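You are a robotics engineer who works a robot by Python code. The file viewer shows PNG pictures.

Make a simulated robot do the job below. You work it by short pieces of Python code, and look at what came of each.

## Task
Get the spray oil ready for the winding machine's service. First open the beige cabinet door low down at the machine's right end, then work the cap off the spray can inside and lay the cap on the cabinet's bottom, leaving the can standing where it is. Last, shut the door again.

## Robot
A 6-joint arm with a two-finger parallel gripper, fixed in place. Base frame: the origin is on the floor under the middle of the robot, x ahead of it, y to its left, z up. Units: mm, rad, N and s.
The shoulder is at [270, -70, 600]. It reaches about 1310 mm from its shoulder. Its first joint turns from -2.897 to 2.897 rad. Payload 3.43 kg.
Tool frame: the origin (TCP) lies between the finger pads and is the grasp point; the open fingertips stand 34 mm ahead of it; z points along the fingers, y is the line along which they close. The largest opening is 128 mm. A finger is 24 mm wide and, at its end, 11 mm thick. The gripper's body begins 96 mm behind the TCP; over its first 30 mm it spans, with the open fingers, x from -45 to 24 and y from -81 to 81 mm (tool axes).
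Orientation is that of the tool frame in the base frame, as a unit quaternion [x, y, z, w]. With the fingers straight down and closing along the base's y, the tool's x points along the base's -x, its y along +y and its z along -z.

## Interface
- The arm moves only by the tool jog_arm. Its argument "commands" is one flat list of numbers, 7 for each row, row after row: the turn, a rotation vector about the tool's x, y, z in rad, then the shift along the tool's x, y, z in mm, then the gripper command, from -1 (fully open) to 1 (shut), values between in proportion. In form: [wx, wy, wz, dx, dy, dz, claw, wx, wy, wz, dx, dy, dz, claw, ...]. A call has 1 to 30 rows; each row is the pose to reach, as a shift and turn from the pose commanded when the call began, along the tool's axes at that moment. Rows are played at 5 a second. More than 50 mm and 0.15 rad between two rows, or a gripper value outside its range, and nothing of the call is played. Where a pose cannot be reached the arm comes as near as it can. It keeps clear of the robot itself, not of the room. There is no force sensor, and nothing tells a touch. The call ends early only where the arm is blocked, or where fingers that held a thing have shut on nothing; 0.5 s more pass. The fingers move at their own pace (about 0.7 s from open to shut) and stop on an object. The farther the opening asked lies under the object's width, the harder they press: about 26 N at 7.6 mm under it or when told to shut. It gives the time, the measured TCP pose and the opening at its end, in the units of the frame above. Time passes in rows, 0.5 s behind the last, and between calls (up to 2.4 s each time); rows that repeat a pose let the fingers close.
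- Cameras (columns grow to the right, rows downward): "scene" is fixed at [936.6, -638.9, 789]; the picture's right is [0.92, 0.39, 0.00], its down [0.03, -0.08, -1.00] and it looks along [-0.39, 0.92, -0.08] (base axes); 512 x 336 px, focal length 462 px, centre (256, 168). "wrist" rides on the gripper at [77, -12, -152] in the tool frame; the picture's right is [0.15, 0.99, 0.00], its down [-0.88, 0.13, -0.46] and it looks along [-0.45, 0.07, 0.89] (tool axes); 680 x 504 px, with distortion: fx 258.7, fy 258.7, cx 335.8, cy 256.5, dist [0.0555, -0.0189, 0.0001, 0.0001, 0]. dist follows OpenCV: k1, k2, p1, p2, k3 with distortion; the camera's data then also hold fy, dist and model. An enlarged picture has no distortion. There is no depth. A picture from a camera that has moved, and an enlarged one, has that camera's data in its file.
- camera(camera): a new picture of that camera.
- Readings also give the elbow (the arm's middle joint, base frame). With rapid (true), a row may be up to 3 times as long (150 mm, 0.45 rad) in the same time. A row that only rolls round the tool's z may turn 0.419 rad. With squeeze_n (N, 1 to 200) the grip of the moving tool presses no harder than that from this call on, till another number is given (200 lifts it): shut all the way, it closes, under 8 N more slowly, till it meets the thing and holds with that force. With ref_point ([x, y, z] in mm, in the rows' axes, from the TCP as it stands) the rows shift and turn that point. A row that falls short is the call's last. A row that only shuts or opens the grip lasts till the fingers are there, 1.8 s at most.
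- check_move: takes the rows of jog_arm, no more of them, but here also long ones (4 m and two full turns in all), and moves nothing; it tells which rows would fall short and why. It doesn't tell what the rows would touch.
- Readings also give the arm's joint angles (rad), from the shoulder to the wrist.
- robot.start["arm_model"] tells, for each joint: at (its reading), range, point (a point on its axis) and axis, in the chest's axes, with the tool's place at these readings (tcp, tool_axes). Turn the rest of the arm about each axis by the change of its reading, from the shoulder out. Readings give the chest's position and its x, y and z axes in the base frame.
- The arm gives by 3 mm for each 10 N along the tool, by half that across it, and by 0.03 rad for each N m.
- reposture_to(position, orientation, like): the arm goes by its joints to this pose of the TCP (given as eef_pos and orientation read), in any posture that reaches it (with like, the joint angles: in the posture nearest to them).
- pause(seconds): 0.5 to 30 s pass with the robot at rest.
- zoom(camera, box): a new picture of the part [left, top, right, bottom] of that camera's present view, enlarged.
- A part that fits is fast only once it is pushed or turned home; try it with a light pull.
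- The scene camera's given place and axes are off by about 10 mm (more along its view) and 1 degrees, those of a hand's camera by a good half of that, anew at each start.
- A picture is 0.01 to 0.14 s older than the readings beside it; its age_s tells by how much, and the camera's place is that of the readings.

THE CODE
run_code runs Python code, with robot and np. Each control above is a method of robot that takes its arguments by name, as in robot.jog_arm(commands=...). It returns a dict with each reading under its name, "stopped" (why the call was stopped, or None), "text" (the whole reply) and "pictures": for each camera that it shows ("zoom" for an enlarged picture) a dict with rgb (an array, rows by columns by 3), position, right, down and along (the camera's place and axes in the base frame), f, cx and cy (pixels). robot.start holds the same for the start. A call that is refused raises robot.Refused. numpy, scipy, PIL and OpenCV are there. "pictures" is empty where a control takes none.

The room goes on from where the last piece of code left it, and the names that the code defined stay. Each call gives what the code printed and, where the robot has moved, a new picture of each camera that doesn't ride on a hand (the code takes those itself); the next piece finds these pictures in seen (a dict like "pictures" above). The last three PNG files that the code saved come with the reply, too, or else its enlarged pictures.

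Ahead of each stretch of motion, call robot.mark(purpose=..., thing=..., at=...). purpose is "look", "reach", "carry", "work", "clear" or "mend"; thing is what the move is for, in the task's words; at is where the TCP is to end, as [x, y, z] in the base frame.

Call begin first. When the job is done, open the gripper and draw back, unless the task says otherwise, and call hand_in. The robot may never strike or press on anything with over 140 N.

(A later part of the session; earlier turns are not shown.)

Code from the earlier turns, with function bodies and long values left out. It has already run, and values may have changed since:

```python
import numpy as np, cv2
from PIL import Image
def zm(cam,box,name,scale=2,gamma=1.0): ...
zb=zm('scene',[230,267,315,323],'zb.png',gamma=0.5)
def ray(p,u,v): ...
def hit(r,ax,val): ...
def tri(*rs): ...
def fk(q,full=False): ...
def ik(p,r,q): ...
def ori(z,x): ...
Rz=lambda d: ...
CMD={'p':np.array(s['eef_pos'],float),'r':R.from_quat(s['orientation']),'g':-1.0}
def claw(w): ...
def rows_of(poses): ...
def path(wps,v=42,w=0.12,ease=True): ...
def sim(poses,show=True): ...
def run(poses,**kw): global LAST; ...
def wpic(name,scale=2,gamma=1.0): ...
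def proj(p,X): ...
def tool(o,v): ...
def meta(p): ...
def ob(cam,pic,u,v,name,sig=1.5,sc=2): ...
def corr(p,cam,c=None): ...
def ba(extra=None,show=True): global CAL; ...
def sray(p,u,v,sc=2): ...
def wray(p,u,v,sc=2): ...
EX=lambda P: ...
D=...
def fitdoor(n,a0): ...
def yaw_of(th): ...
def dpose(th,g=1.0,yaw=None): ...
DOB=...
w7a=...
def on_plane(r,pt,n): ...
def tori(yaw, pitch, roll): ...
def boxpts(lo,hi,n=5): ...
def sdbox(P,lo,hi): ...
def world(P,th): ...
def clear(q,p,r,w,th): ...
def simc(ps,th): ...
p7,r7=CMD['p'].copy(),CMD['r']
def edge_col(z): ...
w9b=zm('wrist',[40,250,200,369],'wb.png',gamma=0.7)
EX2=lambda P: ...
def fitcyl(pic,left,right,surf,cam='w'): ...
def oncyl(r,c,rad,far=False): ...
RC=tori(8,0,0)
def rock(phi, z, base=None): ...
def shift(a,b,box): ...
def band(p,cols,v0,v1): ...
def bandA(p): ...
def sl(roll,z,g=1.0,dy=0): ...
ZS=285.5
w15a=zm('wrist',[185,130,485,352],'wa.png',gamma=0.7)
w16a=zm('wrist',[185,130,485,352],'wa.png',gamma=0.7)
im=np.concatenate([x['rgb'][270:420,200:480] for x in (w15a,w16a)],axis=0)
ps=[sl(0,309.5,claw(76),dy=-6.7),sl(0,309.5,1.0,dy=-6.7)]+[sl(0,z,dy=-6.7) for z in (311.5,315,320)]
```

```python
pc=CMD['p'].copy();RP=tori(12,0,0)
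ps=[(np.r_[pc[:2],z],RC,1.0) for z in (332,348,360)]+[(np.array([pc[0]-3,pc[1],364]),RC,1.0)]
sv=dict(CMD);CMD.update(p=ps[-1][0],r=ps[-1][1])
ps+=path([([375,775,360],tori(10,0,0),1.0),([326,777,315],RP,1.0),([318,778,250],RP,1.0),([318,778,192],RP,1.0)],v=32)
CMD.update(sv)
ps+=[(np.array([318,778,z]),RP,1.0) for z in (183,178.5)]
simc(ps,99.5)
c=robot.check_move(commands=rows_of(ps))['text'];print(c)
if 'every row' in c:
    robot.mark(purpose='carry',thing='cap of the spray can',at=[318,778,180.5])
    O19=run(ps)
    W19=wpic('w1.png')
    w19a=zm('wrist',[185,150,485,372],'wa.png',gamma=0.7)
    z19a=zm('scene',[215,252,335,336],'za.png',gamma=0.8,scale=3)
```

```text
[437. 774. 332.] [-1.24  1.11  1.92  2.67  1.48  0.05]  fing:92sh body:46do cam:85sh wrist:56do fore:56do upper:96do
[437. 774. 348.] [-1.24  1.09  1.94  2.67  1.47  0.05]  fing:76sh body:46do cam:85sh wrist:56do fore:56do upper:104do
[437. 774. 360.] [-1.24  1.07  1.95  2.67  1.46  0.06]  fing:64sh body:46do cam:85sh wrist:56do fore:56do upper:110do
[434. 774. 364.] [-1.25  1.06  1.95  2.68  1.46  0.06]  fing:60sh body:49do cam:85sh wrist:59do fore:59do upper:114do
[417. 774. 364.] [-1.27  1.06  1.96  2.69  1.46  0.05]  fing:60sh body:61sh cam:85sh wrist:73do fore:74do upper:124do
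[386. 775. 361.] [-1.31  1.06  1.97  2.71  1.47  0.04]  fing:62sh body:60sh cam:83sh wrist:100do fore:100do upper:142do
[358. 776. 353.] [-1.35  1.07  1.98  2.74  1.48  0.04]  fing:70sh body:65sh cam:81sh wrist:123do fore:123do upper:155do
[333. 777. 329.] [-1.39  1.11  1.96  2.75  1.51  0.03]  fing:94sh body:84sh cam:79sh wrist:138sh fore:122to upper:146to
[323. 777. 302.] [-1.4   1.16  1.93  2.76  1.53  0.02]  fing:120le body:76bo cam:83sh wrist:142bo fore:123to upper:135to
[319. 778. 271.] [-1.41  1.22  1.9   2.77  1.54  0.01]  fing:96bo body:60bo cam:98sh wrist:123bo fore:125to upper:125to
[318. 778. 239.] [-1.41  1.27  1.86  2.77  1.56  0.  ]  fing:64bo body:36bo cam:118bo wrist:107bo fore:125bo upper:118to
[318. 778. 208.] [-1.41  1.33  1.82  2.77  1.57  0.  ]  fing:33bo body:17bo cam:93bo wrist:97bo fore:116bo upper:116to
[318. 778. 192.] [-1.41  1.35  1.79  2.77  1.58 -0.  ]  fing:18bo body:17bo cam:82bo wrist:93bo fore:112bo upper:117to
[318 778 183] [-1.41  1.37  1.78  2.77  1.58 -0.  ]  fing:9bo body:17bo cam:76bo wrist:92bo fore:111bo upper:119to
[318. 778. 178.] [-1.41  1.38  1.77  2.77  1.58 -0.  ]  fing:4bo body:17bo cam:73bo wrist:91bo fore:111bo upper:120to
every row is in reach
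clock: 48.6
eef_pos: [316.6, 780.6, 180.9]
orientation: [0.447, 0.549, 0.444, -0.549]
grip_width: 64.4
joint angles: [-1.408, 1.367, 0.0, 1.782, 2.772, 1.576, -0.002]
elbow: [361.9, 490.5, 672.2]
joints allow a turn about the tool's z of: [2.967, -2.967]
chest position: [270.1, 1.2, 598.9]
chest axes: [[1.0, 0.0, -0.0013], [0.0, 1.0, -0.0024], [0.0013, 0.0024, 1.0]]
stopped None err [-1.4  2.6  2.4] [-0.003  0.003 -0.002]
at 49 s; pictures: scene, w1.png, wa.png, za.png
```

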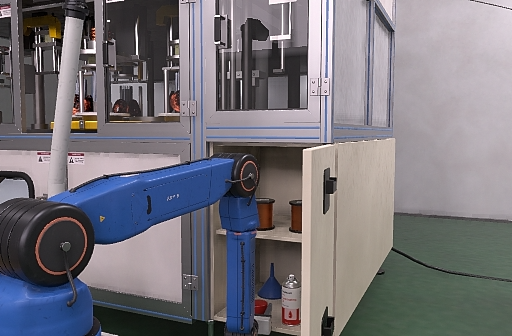

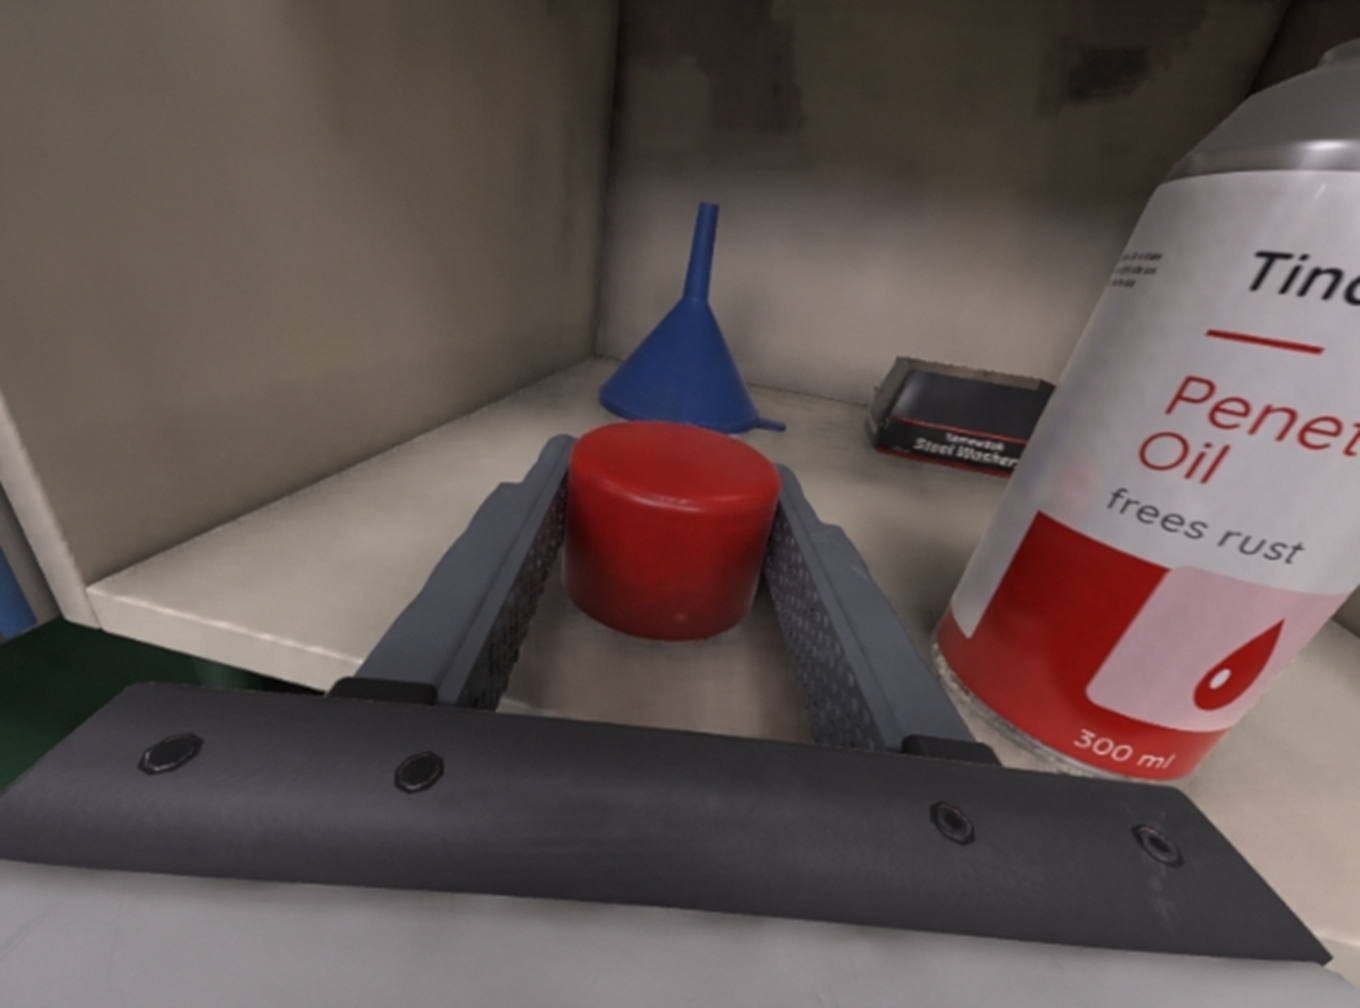

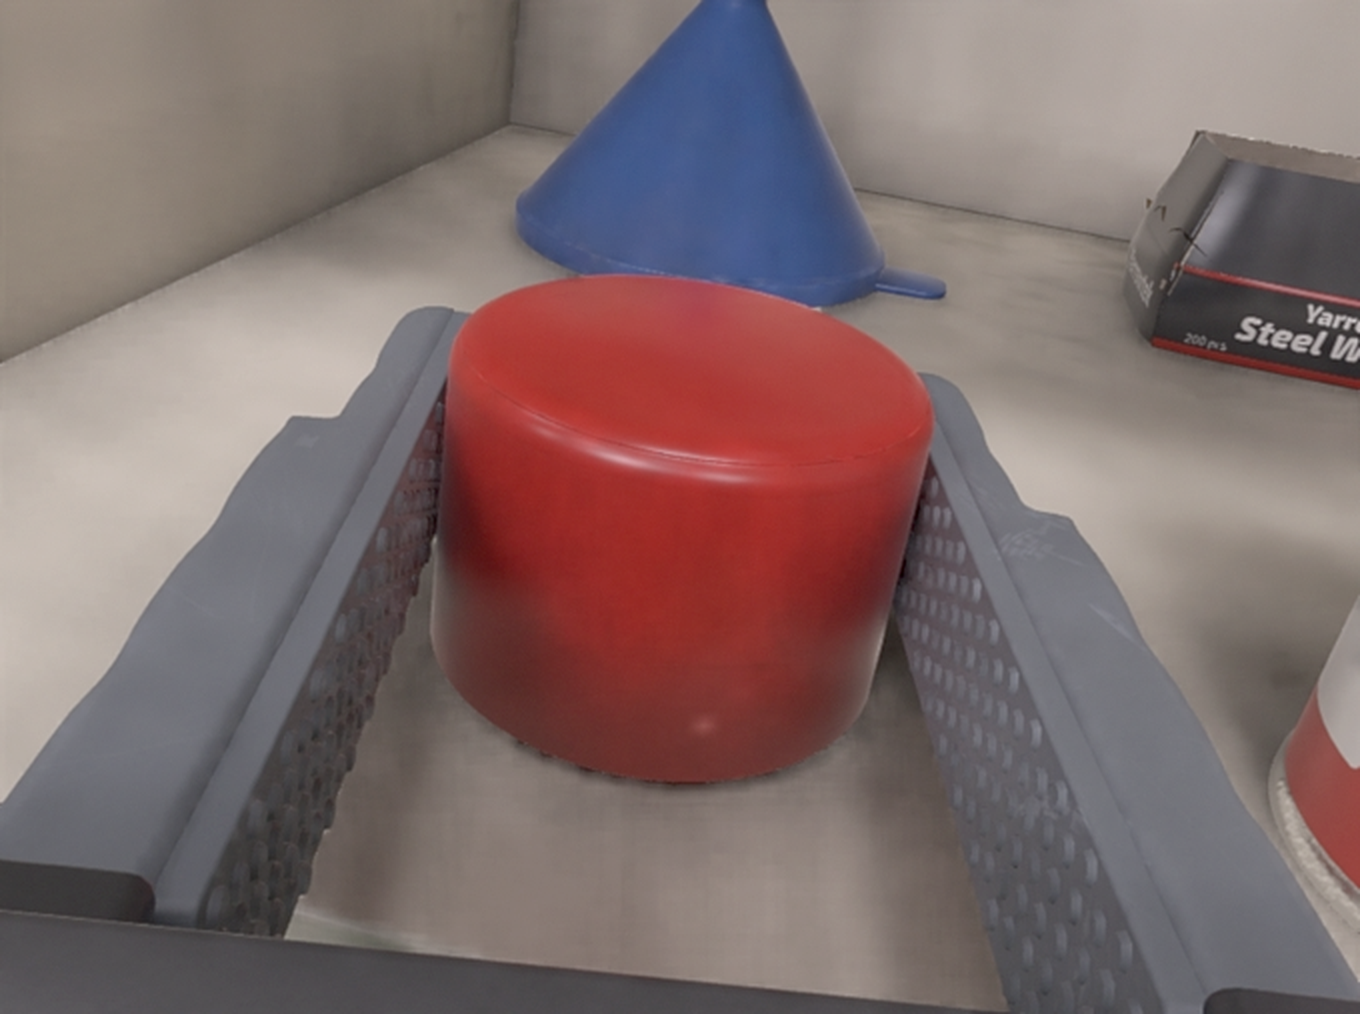

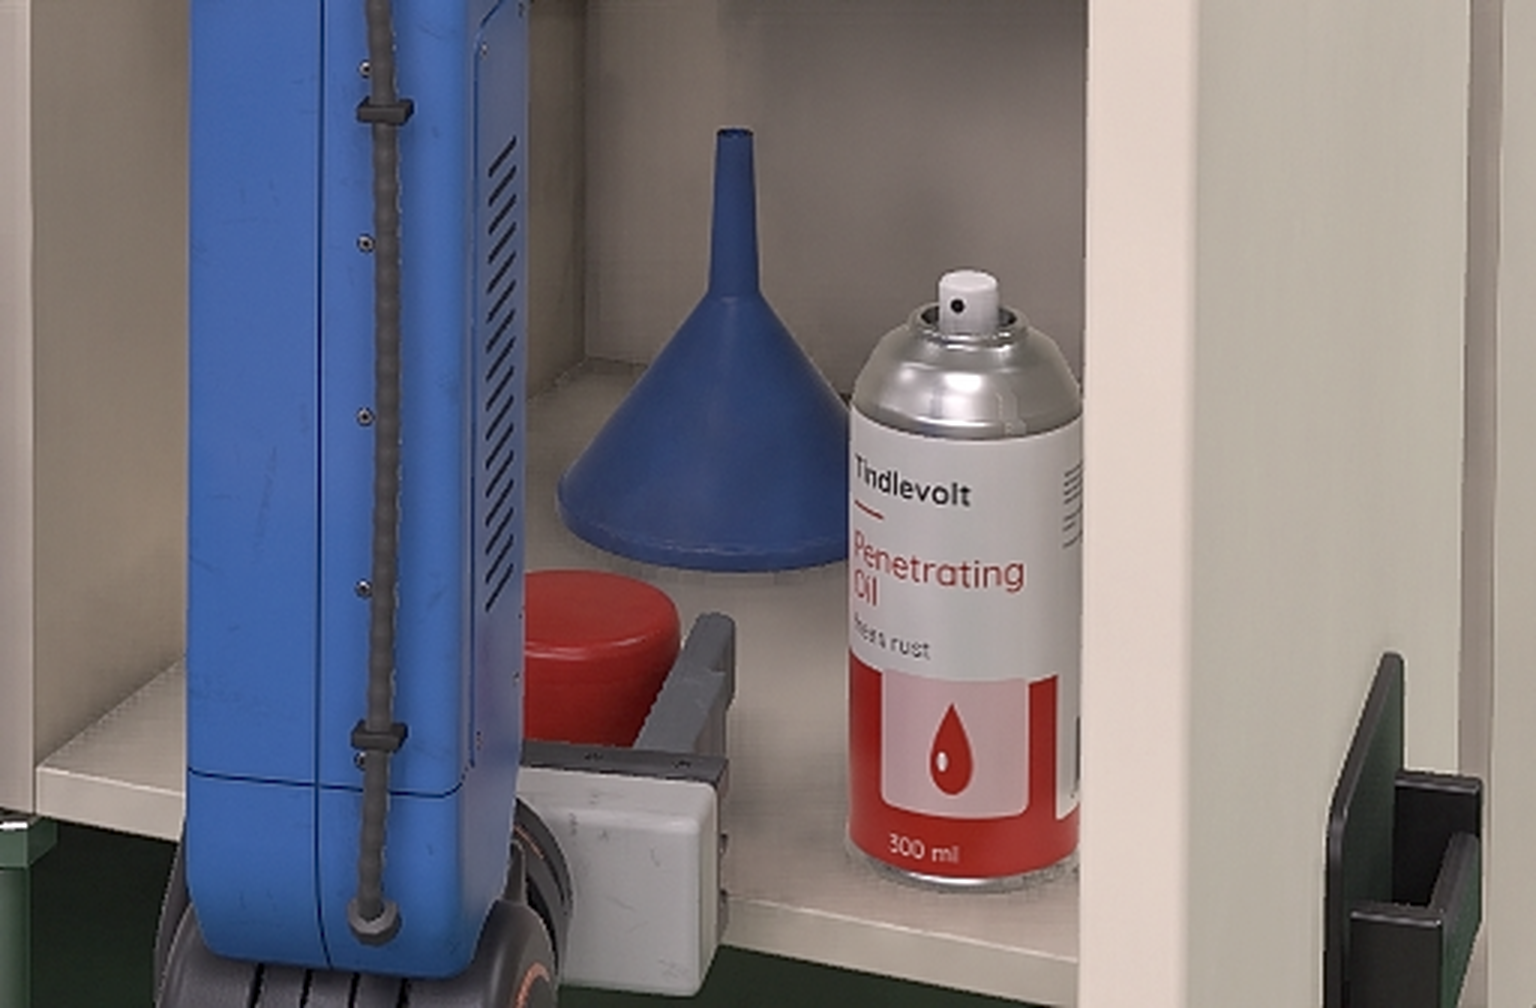

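```python
print(tri(wray(W19,89,590),wray(w9b,554,497)),hit(wray(W19,89,590),1,720.6),hit(wray(w19a,510,125),1,1117))
rb=wray(w19a,665,782);print('cap rim',oncyl(rb,tool(O19,[0,0,1]),32))
ps=[(np.array([318,778,177.5]),RP,1.0),(np.array([318,778,177.5]),RP,claw(86))]
back=lambda d,z:(np.array([318,778,z])+RP.apply([0,0,-d]),RP,claw(86))
ps+=[back(12,184),back(40,205),back(70,238),back(92,275)]
simc(ps,99.5)
robot.mark(purpose='clear',thing='cap of the spray can',at=[float(x) for x in ps[-1][0]])
O20=run(ps)
W20=wpic('w1.png')
z20a=zm('scene',[215,252,335,336],'za.png',gamma=0.8,scale=3)
psB=path([([400,590,500],tori(10,14,0),claw(75)),([455,520,700],tori(11,22,-4),claw(65)),([490,490,805],tori(15,24,-13),claw(60)),([640,470,855],tori(34,22,-42),claw(55)),([735,478,775],tori(52,12,-70),claw(50)),([714,487,647.5],tori(66,0,-90),claw(50))],v=47,w=0.14)
print(len(psB));simc(psB,99.5)
```

```text
(array([176.851, 722.049, 153.158]), [0.4, 0.4]) [180.363 720.6   155.523] [ 177.587 1117.     154.417]
cap rim [325.672 750.953 158.532]
[318. 778. 178.] [-1.41  1.38  1.77  2.77  1.58 -0.  ]  fing:3bo body:17bo cam:73bo wrist:91bo fore:111bo upper:120to
[318. 778. 178.] [-1.41  1.38  1.77  2.77  1.58 -0.  ]  fing:3bo body:17bo cam:73bo wrist:91bo fore:111bo upper:120to
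[320. 766. 184.] [-1.4   1.37  1.81  2.76  1.6  -0.01]  fing:10bo body:28bo cam:86bo wrist:104bo fore:123bo upper:119to
[326. 739. 205.] [-1.38  1.33  1.89  2.74  1.64 -0.03]  fing:31bo body:56bo cam:120bo wrist:134bo fore:133to upper:118to
[333. 710. 238.] [-1.36  1.27  1.99  2.72  1.68 -0.05]  fing:64bo body:90bo cam:164bo wrist:153do fore:137to upper:123to
[337. 688. 275.] [-1.34  1.2   2.08  2.7   1.7  -0.06]  fing:92le body:126bo cam:177sh wrist:152do fore:134do upper:128do
clock: 50.7
eef_pos: [333.5, 688.5, 278.8]
orientation: [0.448, 0.551, 0.442, -0.548]
grip_width: 85.5
joint angles: [-1.351, 1.187, 0.0, 2.094, 2.71, 1.691, -0.056]
elbow: [389.4, 463.7, 773.6]
joints allow a turn about the tool's z of: [2.967, -2.793]
chest position: [270.1, 1.1, 598.9]
chest axes: [[1.0, 0.0002, -0.0013], [-0.0002, 1.0, -0.0021], [0.0013, 0.0021, 1.0]]
stopped None err [-3.628  0.49   3.8  ] [-0.009  0.002 -0.   ]
30
[342. 679. 293.] [-1.33  1.16  2.12  2.69  1.68 -0.06]  fing:97le body:146bo cam:178sh wrist:149do fore:131do upper:127do
[353. 662. 330.] [-1.31  1.07  2.2   2.68  1.63 -0.06]  fing:99sh body:140do cam:187sh wrist:143do fore:125do upper:135do
[363. 645. 367.] [-1.28  0.98  2.27  2.66  1.57 -0.05]  fing:74sh body:133do cam:184do wrist:137do fore:121do upper:154do
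[373. 629. 404.] [-1.25  0.88  2.33  2.64  1.49 -0.03]  fing:65sh body:127do cam:177do wrist:131do fore:120do upper:182do
[384. 613. 442.] [-1.23  0.78  2.38  2.61  1.41 -0.01]  fing:76sh body:120do cam:171do wrist:125do fore:122do upper:208do
[394. 598. 479.] [-1.2   0.67  2.42  2.58  1.31  0.03]  fing:95sh body:113do cam:164do wrist:118do fore:118do upper:231do
[405. 583. 517.] [-1.17  0.57  2.45  2.54  1.21  0.07]  fing:120sh body:105do cam:157do wrist:111do fore:111do upper:258do
[415. 569. 555.] [-1.13  0.46  2.46  2.47  1.11  0.12]  fing:127do body:96do cam:148do wrist:102do fore:102do upper:287do
[425. 555. 594.] [-1.1   0.36  2.46  2.39  1.02  0.19]  fing:120do body:87do cam:140do wrist:93do fore:93do upper:315do
[435. 542. 632.] [-1.07  0.26  2.45  2.29  0.93  0.29]  fing:112do body:78do cam:132do wrist:85do fore:85do upper:342do
[446. 529. 670.] [-1.03  0.17  2.43  2.16  0.85  0.41]  fing:104do body:69do cam:124do wrist:76do fore:76do upper:365do
[458. 517. 709.] [-1.    0.09  2.4   2.01  0.79  0.55]  fing:95do body:57do cam:119do wrist:71do fore:73do upper:383do
[469. 505. 754.] [-0.95  0.02  2.35  1.81  0.79  0.68]  fing:88do body:46do cam:130do wrist:79do fore:83do upper:398do
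[482. 494. 793.] [-0.9  -0.02  2.29  1.64  0.82  0.79]  fing:85do body:60do cam:151do wrist:96do fore:101do upper:406do
[499. 487. 812.] [-0.85 -0.02  2.24  1.55  0.89  0.78]  fing:82do body:57do cam:159do wrist:97do fore:103do upper:406do
[523. 482. 826.] [-0.79  0.01  2.19  1.47  0.99  0.7 ]  fing:80do body:50do cam:161do wrist:93do fore:99do upper:401do
[552. 477. 838.] [-0.73  0.05  2.12  1.41  1.1   0.62]  fing:82do body:46do cam:157do wrist:95do fore:102do upper:392do
[582. 474. 847.] [-0.68  0.1   2.04  1.35  1.2   0.54]  fing:79do body:57do cam:145do wrist:103do fore:111do upper:381do
[611. 471. 853.] [-0.64  0.15  1.96  1.29  1.29  0.46]  fing:64do body:55do cam:138do wrist:116do fore:125do upper:368do
[637. 470. 855.] [-0.61  0.2   1.89  1.25  1.36  0.37]  fing:53do body:60do cam:136do wrist:132do fore:142do upper:354do
[659. 470. 852.] [-0.59  0.26  1.83  1.24  1.44  0.25]  fing:49do body:72do cam:129do wrist:139do fore:150do upper:337do
[683. 471. 842.] [-0.56  0.33  1.78  1.24  1.52  0.13]  fing:44do body:80do cam:125do wrist:148do fore:154do upper:316do
[705. 473. 826.] [-0.55  0.4   1.72  1.23  1.59  0.  ]  fing:45do body:85do cam:124do wrist:159do fore:156do upper:292do
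[723. 475. 807.] [-0.54  0.47  1.67  1.22  1.66 -0.12]  fing:49do body:101do cam:113do wrist:172do fore:153do upper:267do
[733. 477. 787.] [-0.54  0.53  1.63  1.2   1.72 -0.25]  fing:60do body:122do cam:108do wrist:182do fore:148do upper:244do
[735. 479. 765.] [-0.55  0.58  1.61  1.19  1.77 -0.38]  fing:63do body:135do cam:108do wrist:187do fore:137do upper:223do
[734. 481. 738.] [-0.55  0.64  1.59  1.2   1.83 -0.51]  fing:47ha body:142do cam:118do wrist:192do fore:120do upper:198do
[729. 483. 704.] [-0.57  0.7   1.58  1.19  1.88 -0.66]  fing:37ha body:147do cam:127do wrist:198do fore:101do upper:169do
[721. 486. 667.] [-0.58  0.77  1.58  1.16  1.93 -0.81]  fing:29ha body:141ha cam:131do wrist:199do fore:82do upper:138do
[714. 487. 648.] [-0.59  0.8   1.57  1.15  1.95 -0.88]  fing:23ha body:136ha cam:130do wrist:198do fore:72do upper:122do
at 51 s; pictures: scene, w1.png, za.png
```

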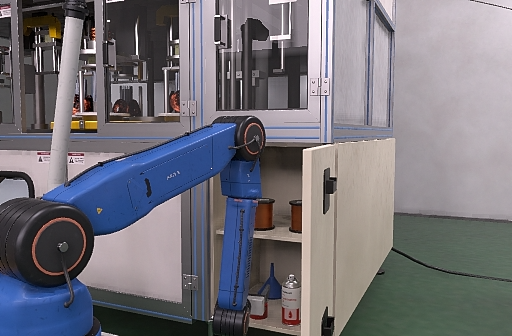

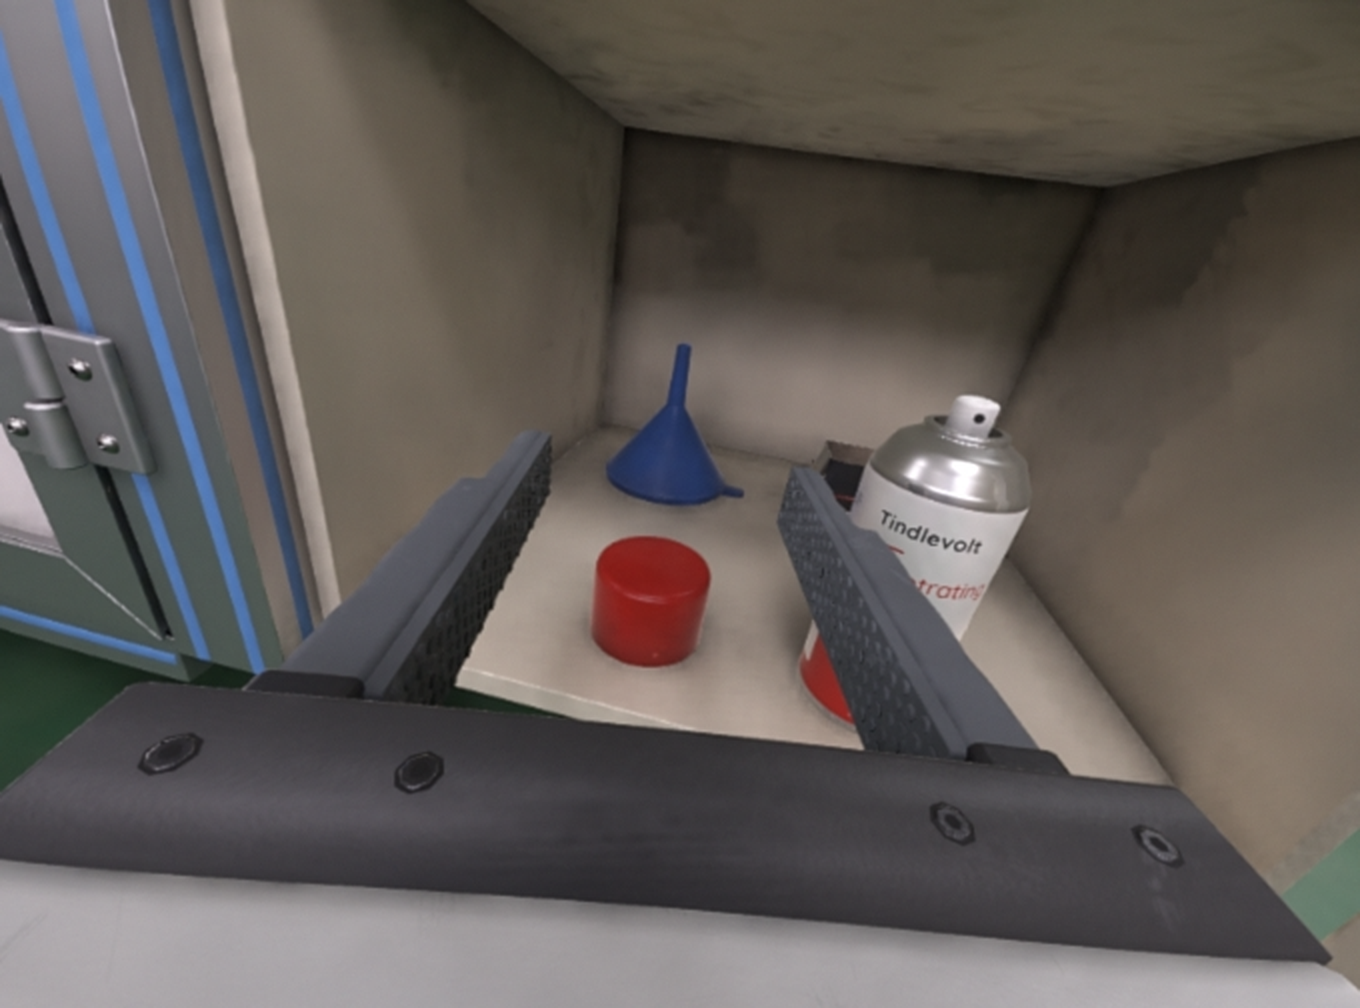

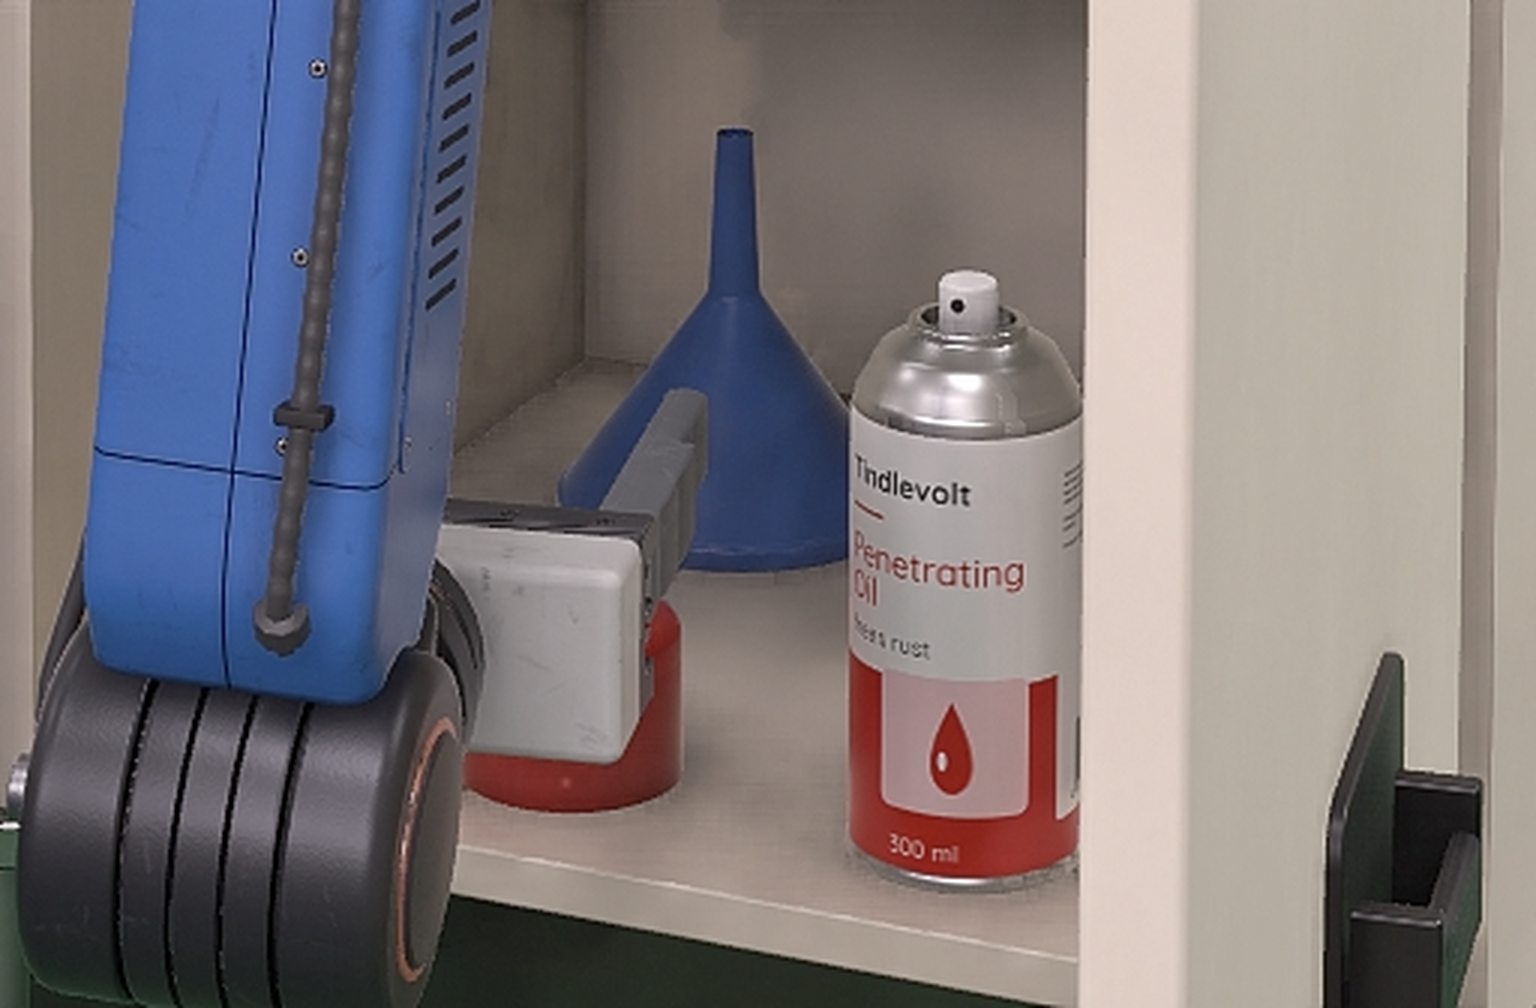

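```python
c=robot.check_move(commands=rows_of(psB))['text'];print(c)
if 'every row' in c:
    robot.mark(purpose='reach',thing='beige cabinet door handle',at=[671,490,649.5])
    O21=run(psB)
    w21a=zm('wrist',[230,130,450,293],'wa.png',gamma=0.5)
    z21=zm('scene',[150,135,400,336],'za.png',gamma=0.6,scale=3)
    DOB+=[(2,'h1LB','w',w7a,581,444),(2,'h1RB','w',w7a,522,892),(2,'h1LT','w',w7a,924,488)]
    hx=fitdoor(3,[6,50,99])
    Hh=np.array([hx[0],hx[1],0])
    for nm in ('h1LB','h1RB','h1LT'): print(nm,2*proj(corr(w21a,'w'),Hh+Rz(hx[4]).apply(D[nm]-Hh)))
```

```text
every row is in reach
clock: 57.3
eef_pos: [712.8, 486.9, 652.1]
orientation: [-0.385, 0.592, 0.594, -0.385]
grip_width: 51.7
joint angles: [-0.595, 0.789, 0.0, 1.58, 1.154, 1.95, -0.881]
elbow: [632.6, 173.6, 972.3]
joints allow a turn about the tool's z of: [3.84, -2.094]
chest position: [270.5, 0.4, 598.7]
chest axes: [[1.0, 0.0001, -0.0021], [-0.0001, 1.0, -0.001], [0.0021, 0.001, 1.0]]
stopped None err [-1.2 -0.1  4.6] [ 0.002  0.002 -0.   ]
[600.085 695.688   7.115  51.122  99.455] [0.428 0.382 0.06  0.162 0.184] [ 2.6 -1.8  2.3 -1.   1.8 -0.7  2.  -2.1 -0.3 -1.6 -1.7 -1.6  2.4  1.3
  2.5  1.8  4.   0.1  2.4  0.5  3.2 -2.   2.8  2.   2.6 -0.6 -6.1 -4.5
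 -3.   1.4 -2.1 -2.3 -4.8 -4.2  0.7 -2.1 -0.9  4.7]
h1LB [594.308 206.986]
h1RB [549.246 631.303]
h1LT [896.742 262.667]
at 57 s; pictures: scene, wa.png, za.png
```

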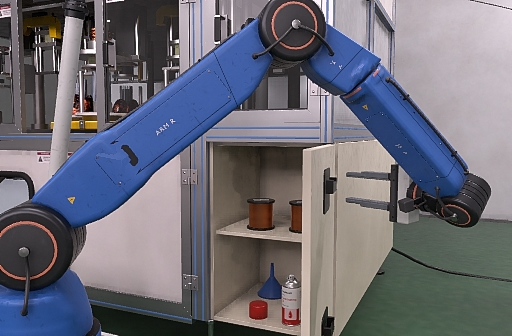

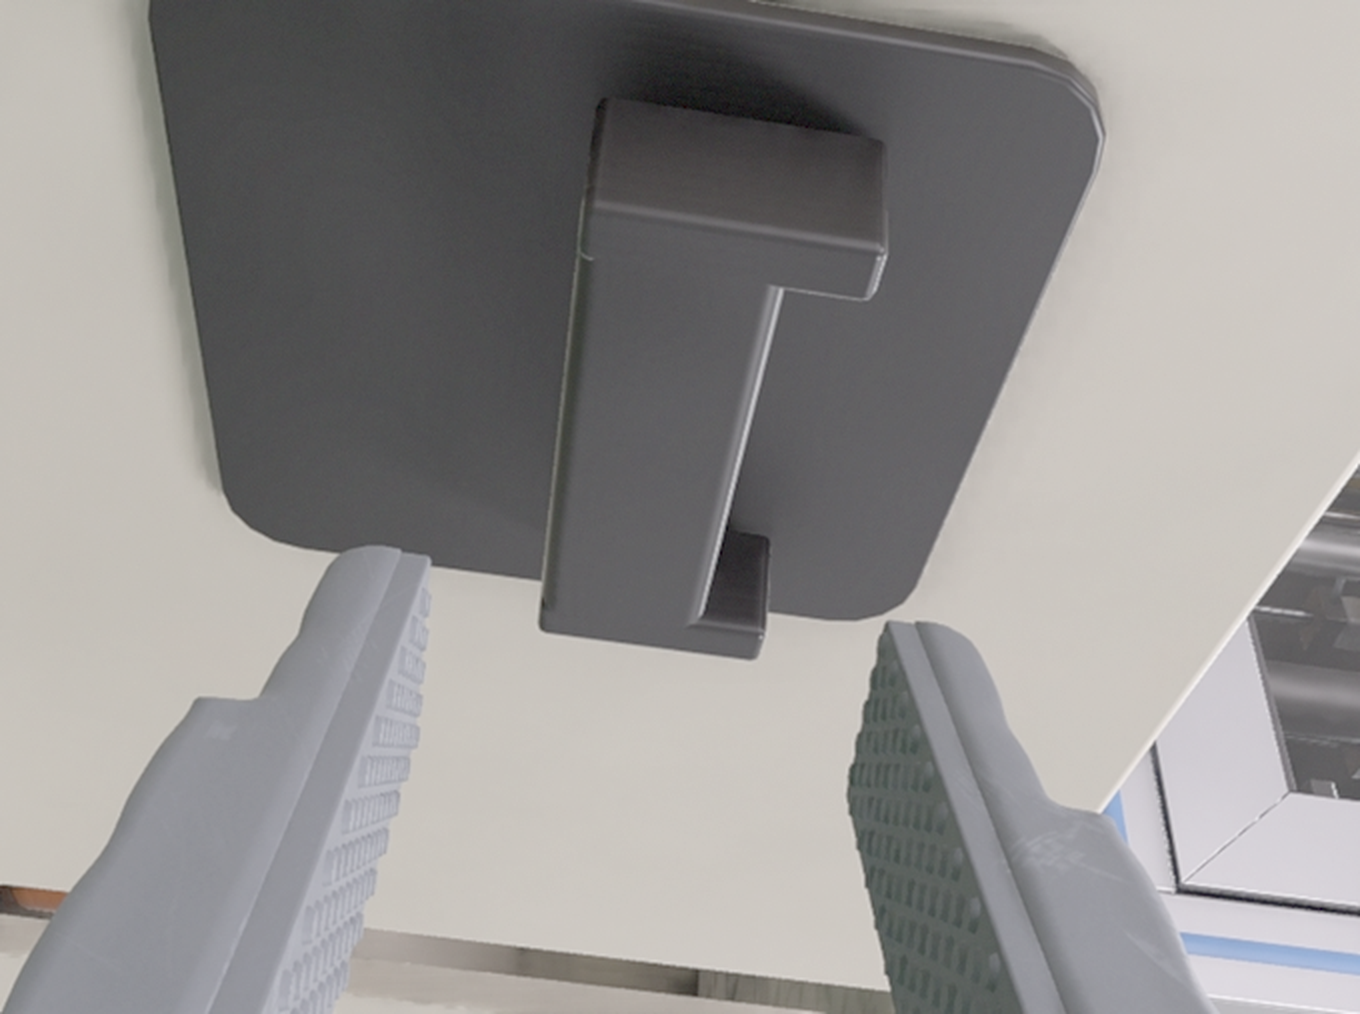

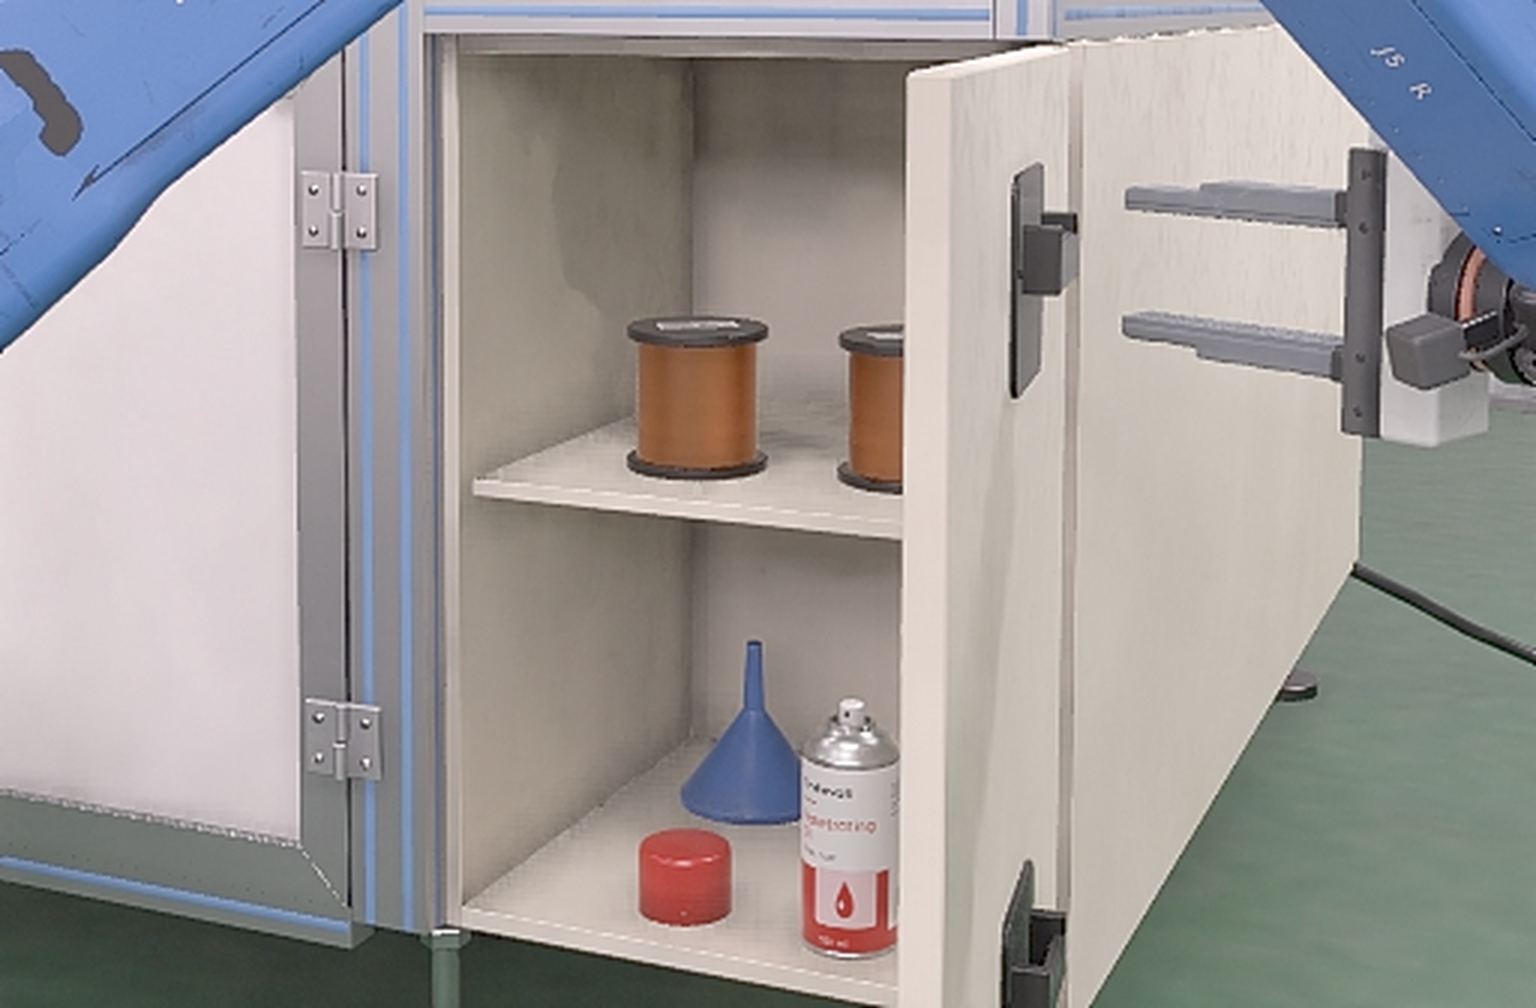

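```python
ps=[(np.array([692,489.5,647.5]),tori(69,0,-90),claw(48)),(p7+[1,0,0],r7,claw(44)),(p7+[1,0,0],r7,1.0)]
O22=run(ps)
w22a=zm('wrist',[230,130,450,293],'wb.png',gamma=0.5)
if 21<O22['grip_width']<27 and O22['stopped'] is None:
    def yw(t): return float(np.interp(t,[0,6.7,88,99],[3,4.5,71.2,71.2]))
    ths=[97,93,88,82,76,70,64,58,52,46,40,34,28,22,16,11,7,4,2,0.7,0]
    ps=[dpose(t,yaw=yw(t)) for t in ths]
    c=robot.check_move(commands=rows_of(ps))['text'];print(c)
    if 'every row' in c:
        robot.mark(purpose='work',thing='beige cabinet door',at=[397,655,649.5])
        O23=run(ps)
        w23a=zm('wrist',[230,130,450,293],'wa.png',gamma=0.5)
        z23=zm('scene',[230,267,315,323],'za.png',gamma=0.5)
        print(shift(zb,z23,[290,100,690,570]))
```

```text
clock: 58.6
eef_pos: [672.3, 490.7, 648.8]
orientation: [-0.412, 0.577, 0.574, -0.41]
grip_width: 23.8
joint angles: [-0.644, 0.77, 0.0, 1.62, 1.107, 1.958, -0.918]
elbow: [615.9, 189.2, 981.3]
joints allow a turn about the tool's z of: [3.84, -2.094]
chest position: [271.3, 1.5, 598.0]
chest axes: [[1.0, 0.0001, -0.0024], [-0.0001, 1.0, -0.0015], [0.0024, 0.0015, 1.0]]
stopped None err [0.798 0.589 1.3  ] [-0.002 -0.005 -0.002]
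every row is in reach
clock: 63.1
eef_pos: [398.6, 652.3, 649.2]
orientation: [-0.018, 0.709, 0.705, -0.017]
grip_width: 23.9
joint angles: [-1.283, 0.445, 0.0, 2.354, 2.784, 1.243, -1.454]
elbow: [351.2, 204.6, 1097.1]
joints allow a turn about the tool's z of: [4.363, -1.571]
chest position: [271.8, 1.7, 598.7]
chest axes: [[1.0, -0.0001, -0.0015], [0.0001, 1.0, -0.0013], [0.0015, 0.0013, 1.0]]
stopped None err [ 1.387 -2.737  1.7  ] [-0.006 -0.002 -0.003]
(0.0, 0.0, 1.0)
at 63 s; pictures: scene, wb.png, wa.png, za.png
```

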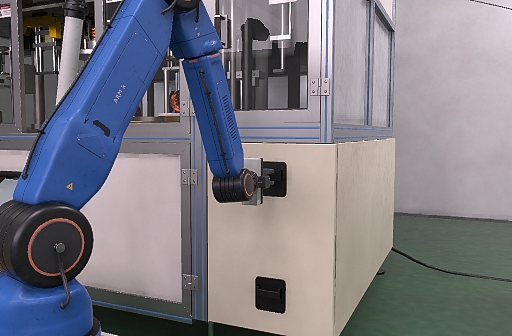

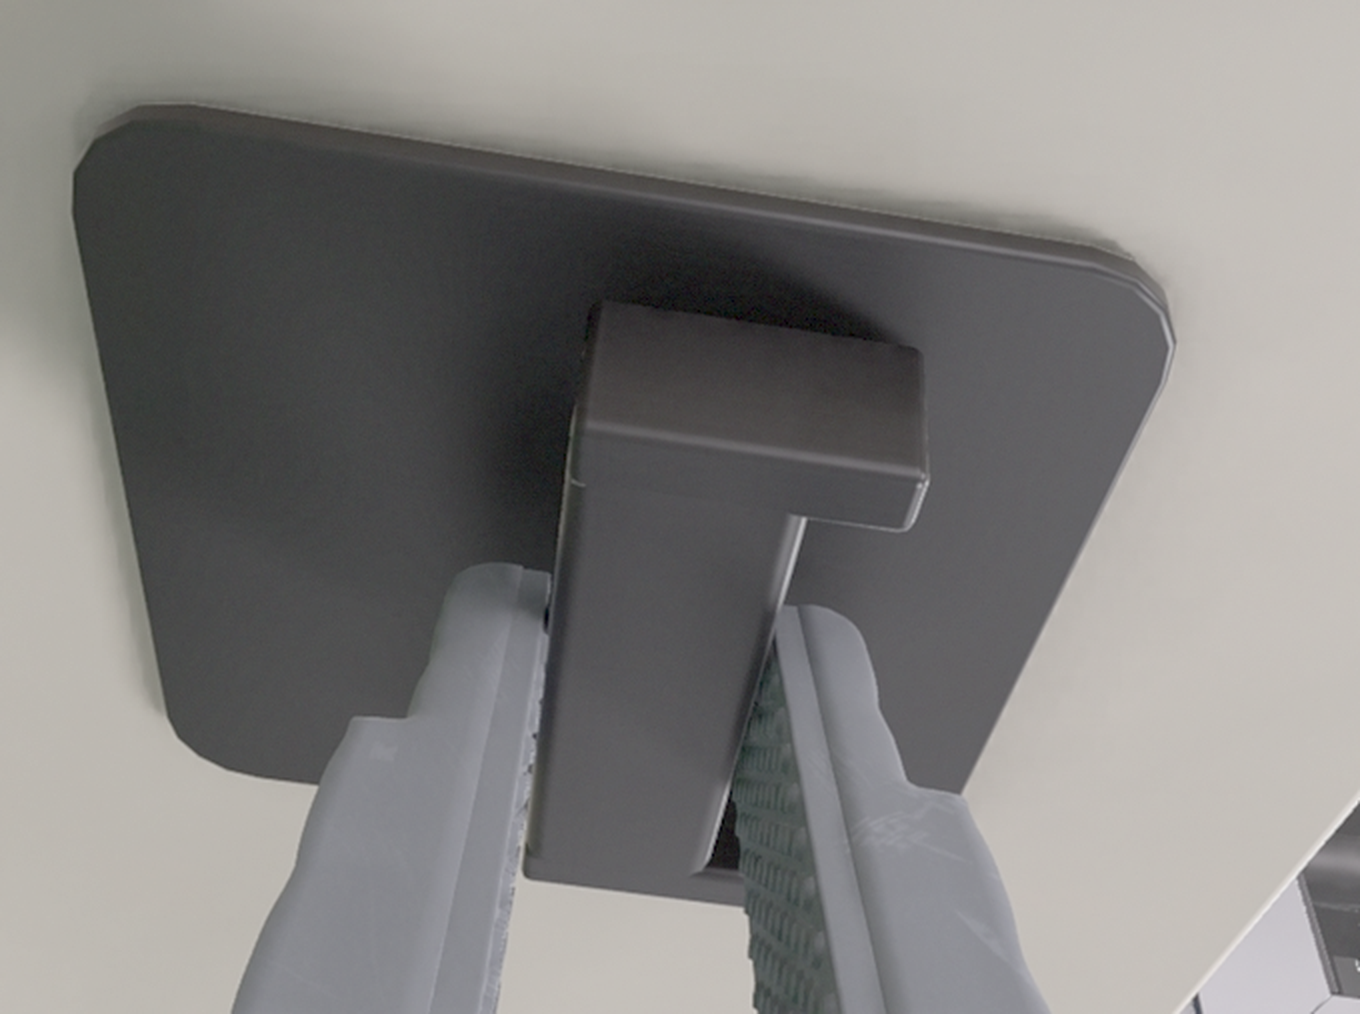

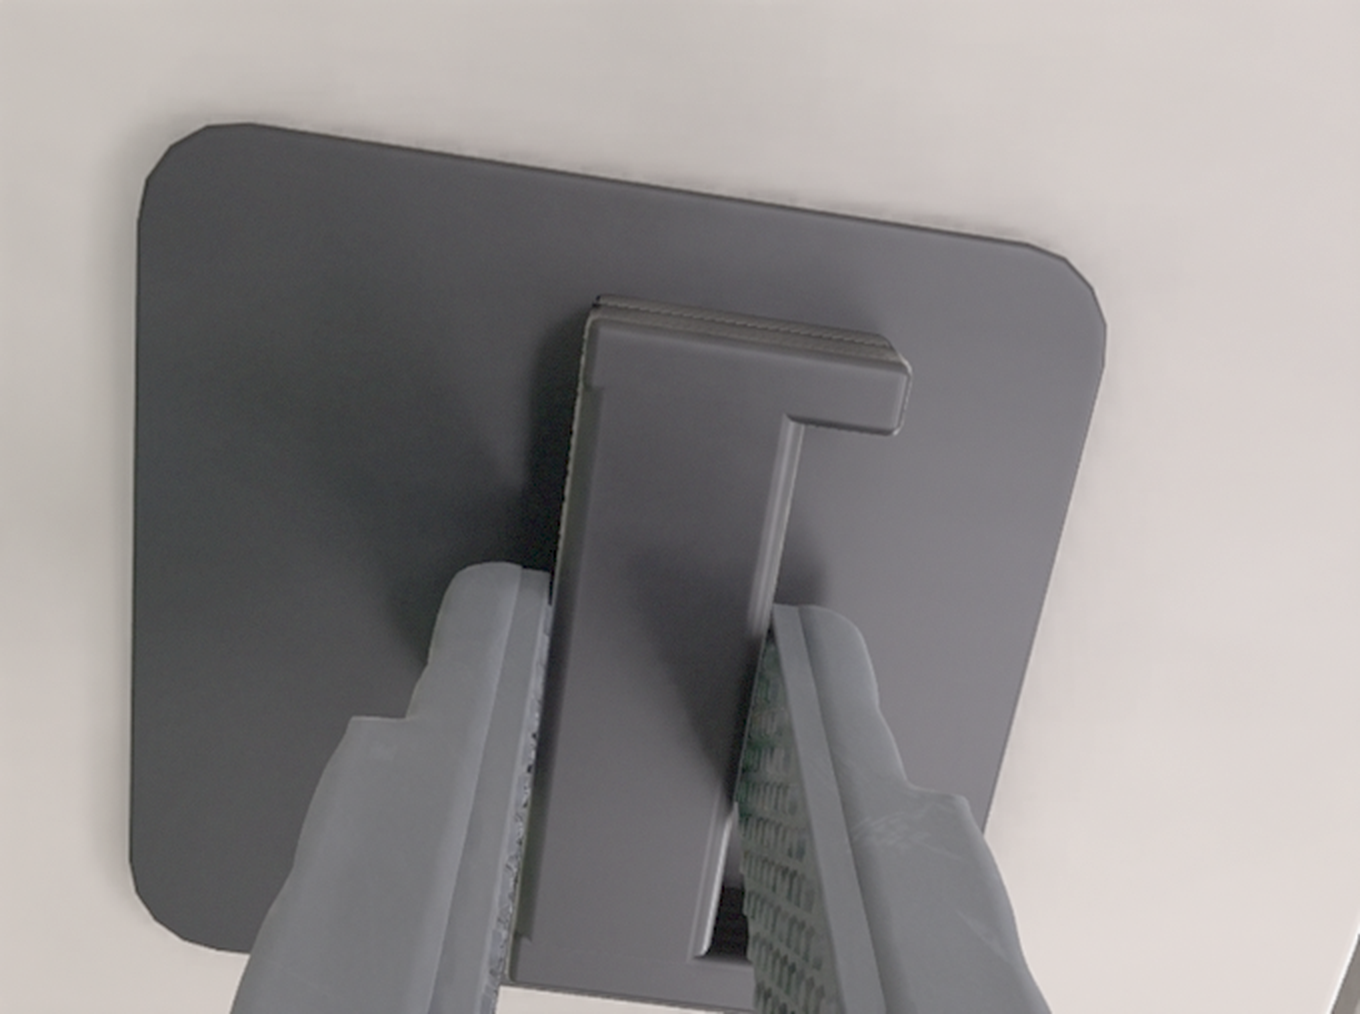

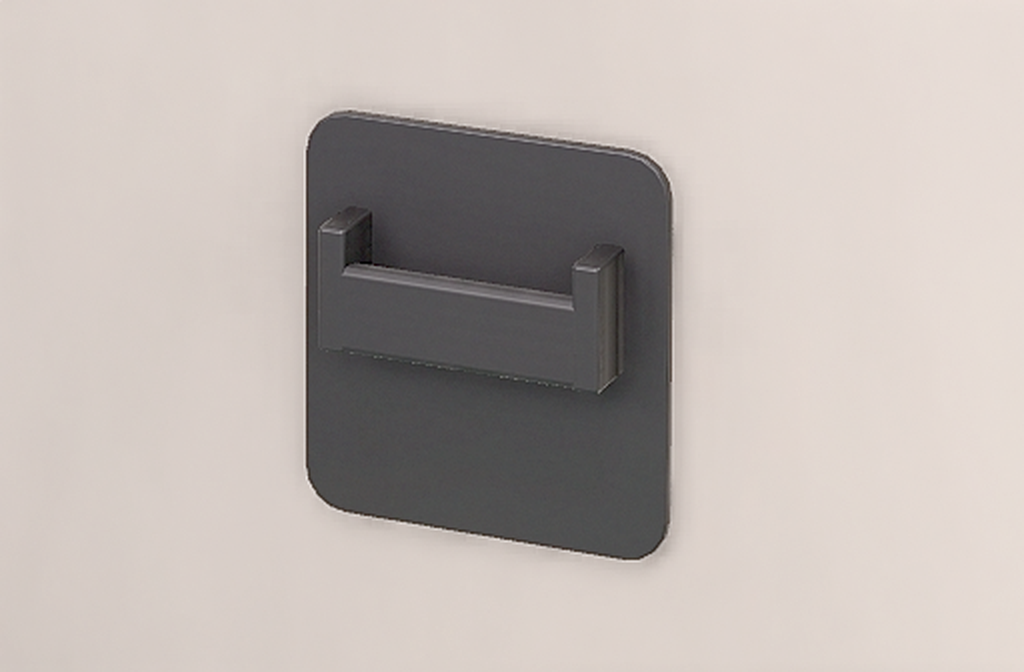

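```python
p=CMD['p'].copy();r=CMD['r']
ps=[(p,r,claw(52))]+[(p+np.array(d),r,claw(w)) for d,w in (([1,-15,0],62),([4,-45,0],85),([15,-78,0],110),([26,-98,0],128))]
c=robot.check_move(commands=rows_of(ps))['text'];print(c)
if 'every row' in c:
    robot.mark(purpose='clear',thing='beige cabinet door',at=[float(x) for x in ps[-1][0]])
    O24=run(ps)
    z24=zm('scene',[230,267,315,323],'zb.png',gamma=0.5)
    print(shift(zb,z24,[290,100,690,570]))
    z24b=zm('scene',[150,135,400,336],'za.png',gamma=0.8,scale=3)
```

```text
every row is in reach
clock: 65.0
eef_pos: [421.1, 555.6, 651.4]
orientation: [-0.018, 0.708, 0.706, -0.017]
grip_width: 128.0
joint angles: [-1.159, 0.37, 0.0, 2.531, 2.669, 1.353, -1.463]
elbow: [366.4, 158.8, 1118.8]
joints allow a turn about the tool's z of: [4.363, -1.396]
chest position: [271.7, 1.6, 598.7]
chest axes: [[1.0, 0.0002, -0.0014], [-0.0002, 1.0, -0.0008], [0.0014, 0.0008, 1.0]]
stopped None err [-2.113 -1.437  3.9  ] [-0.003 -0.001 -0.003]
(0.0, 0.0, 1.0)
at 65 s; pictures: scene, zb.png, za.png
```

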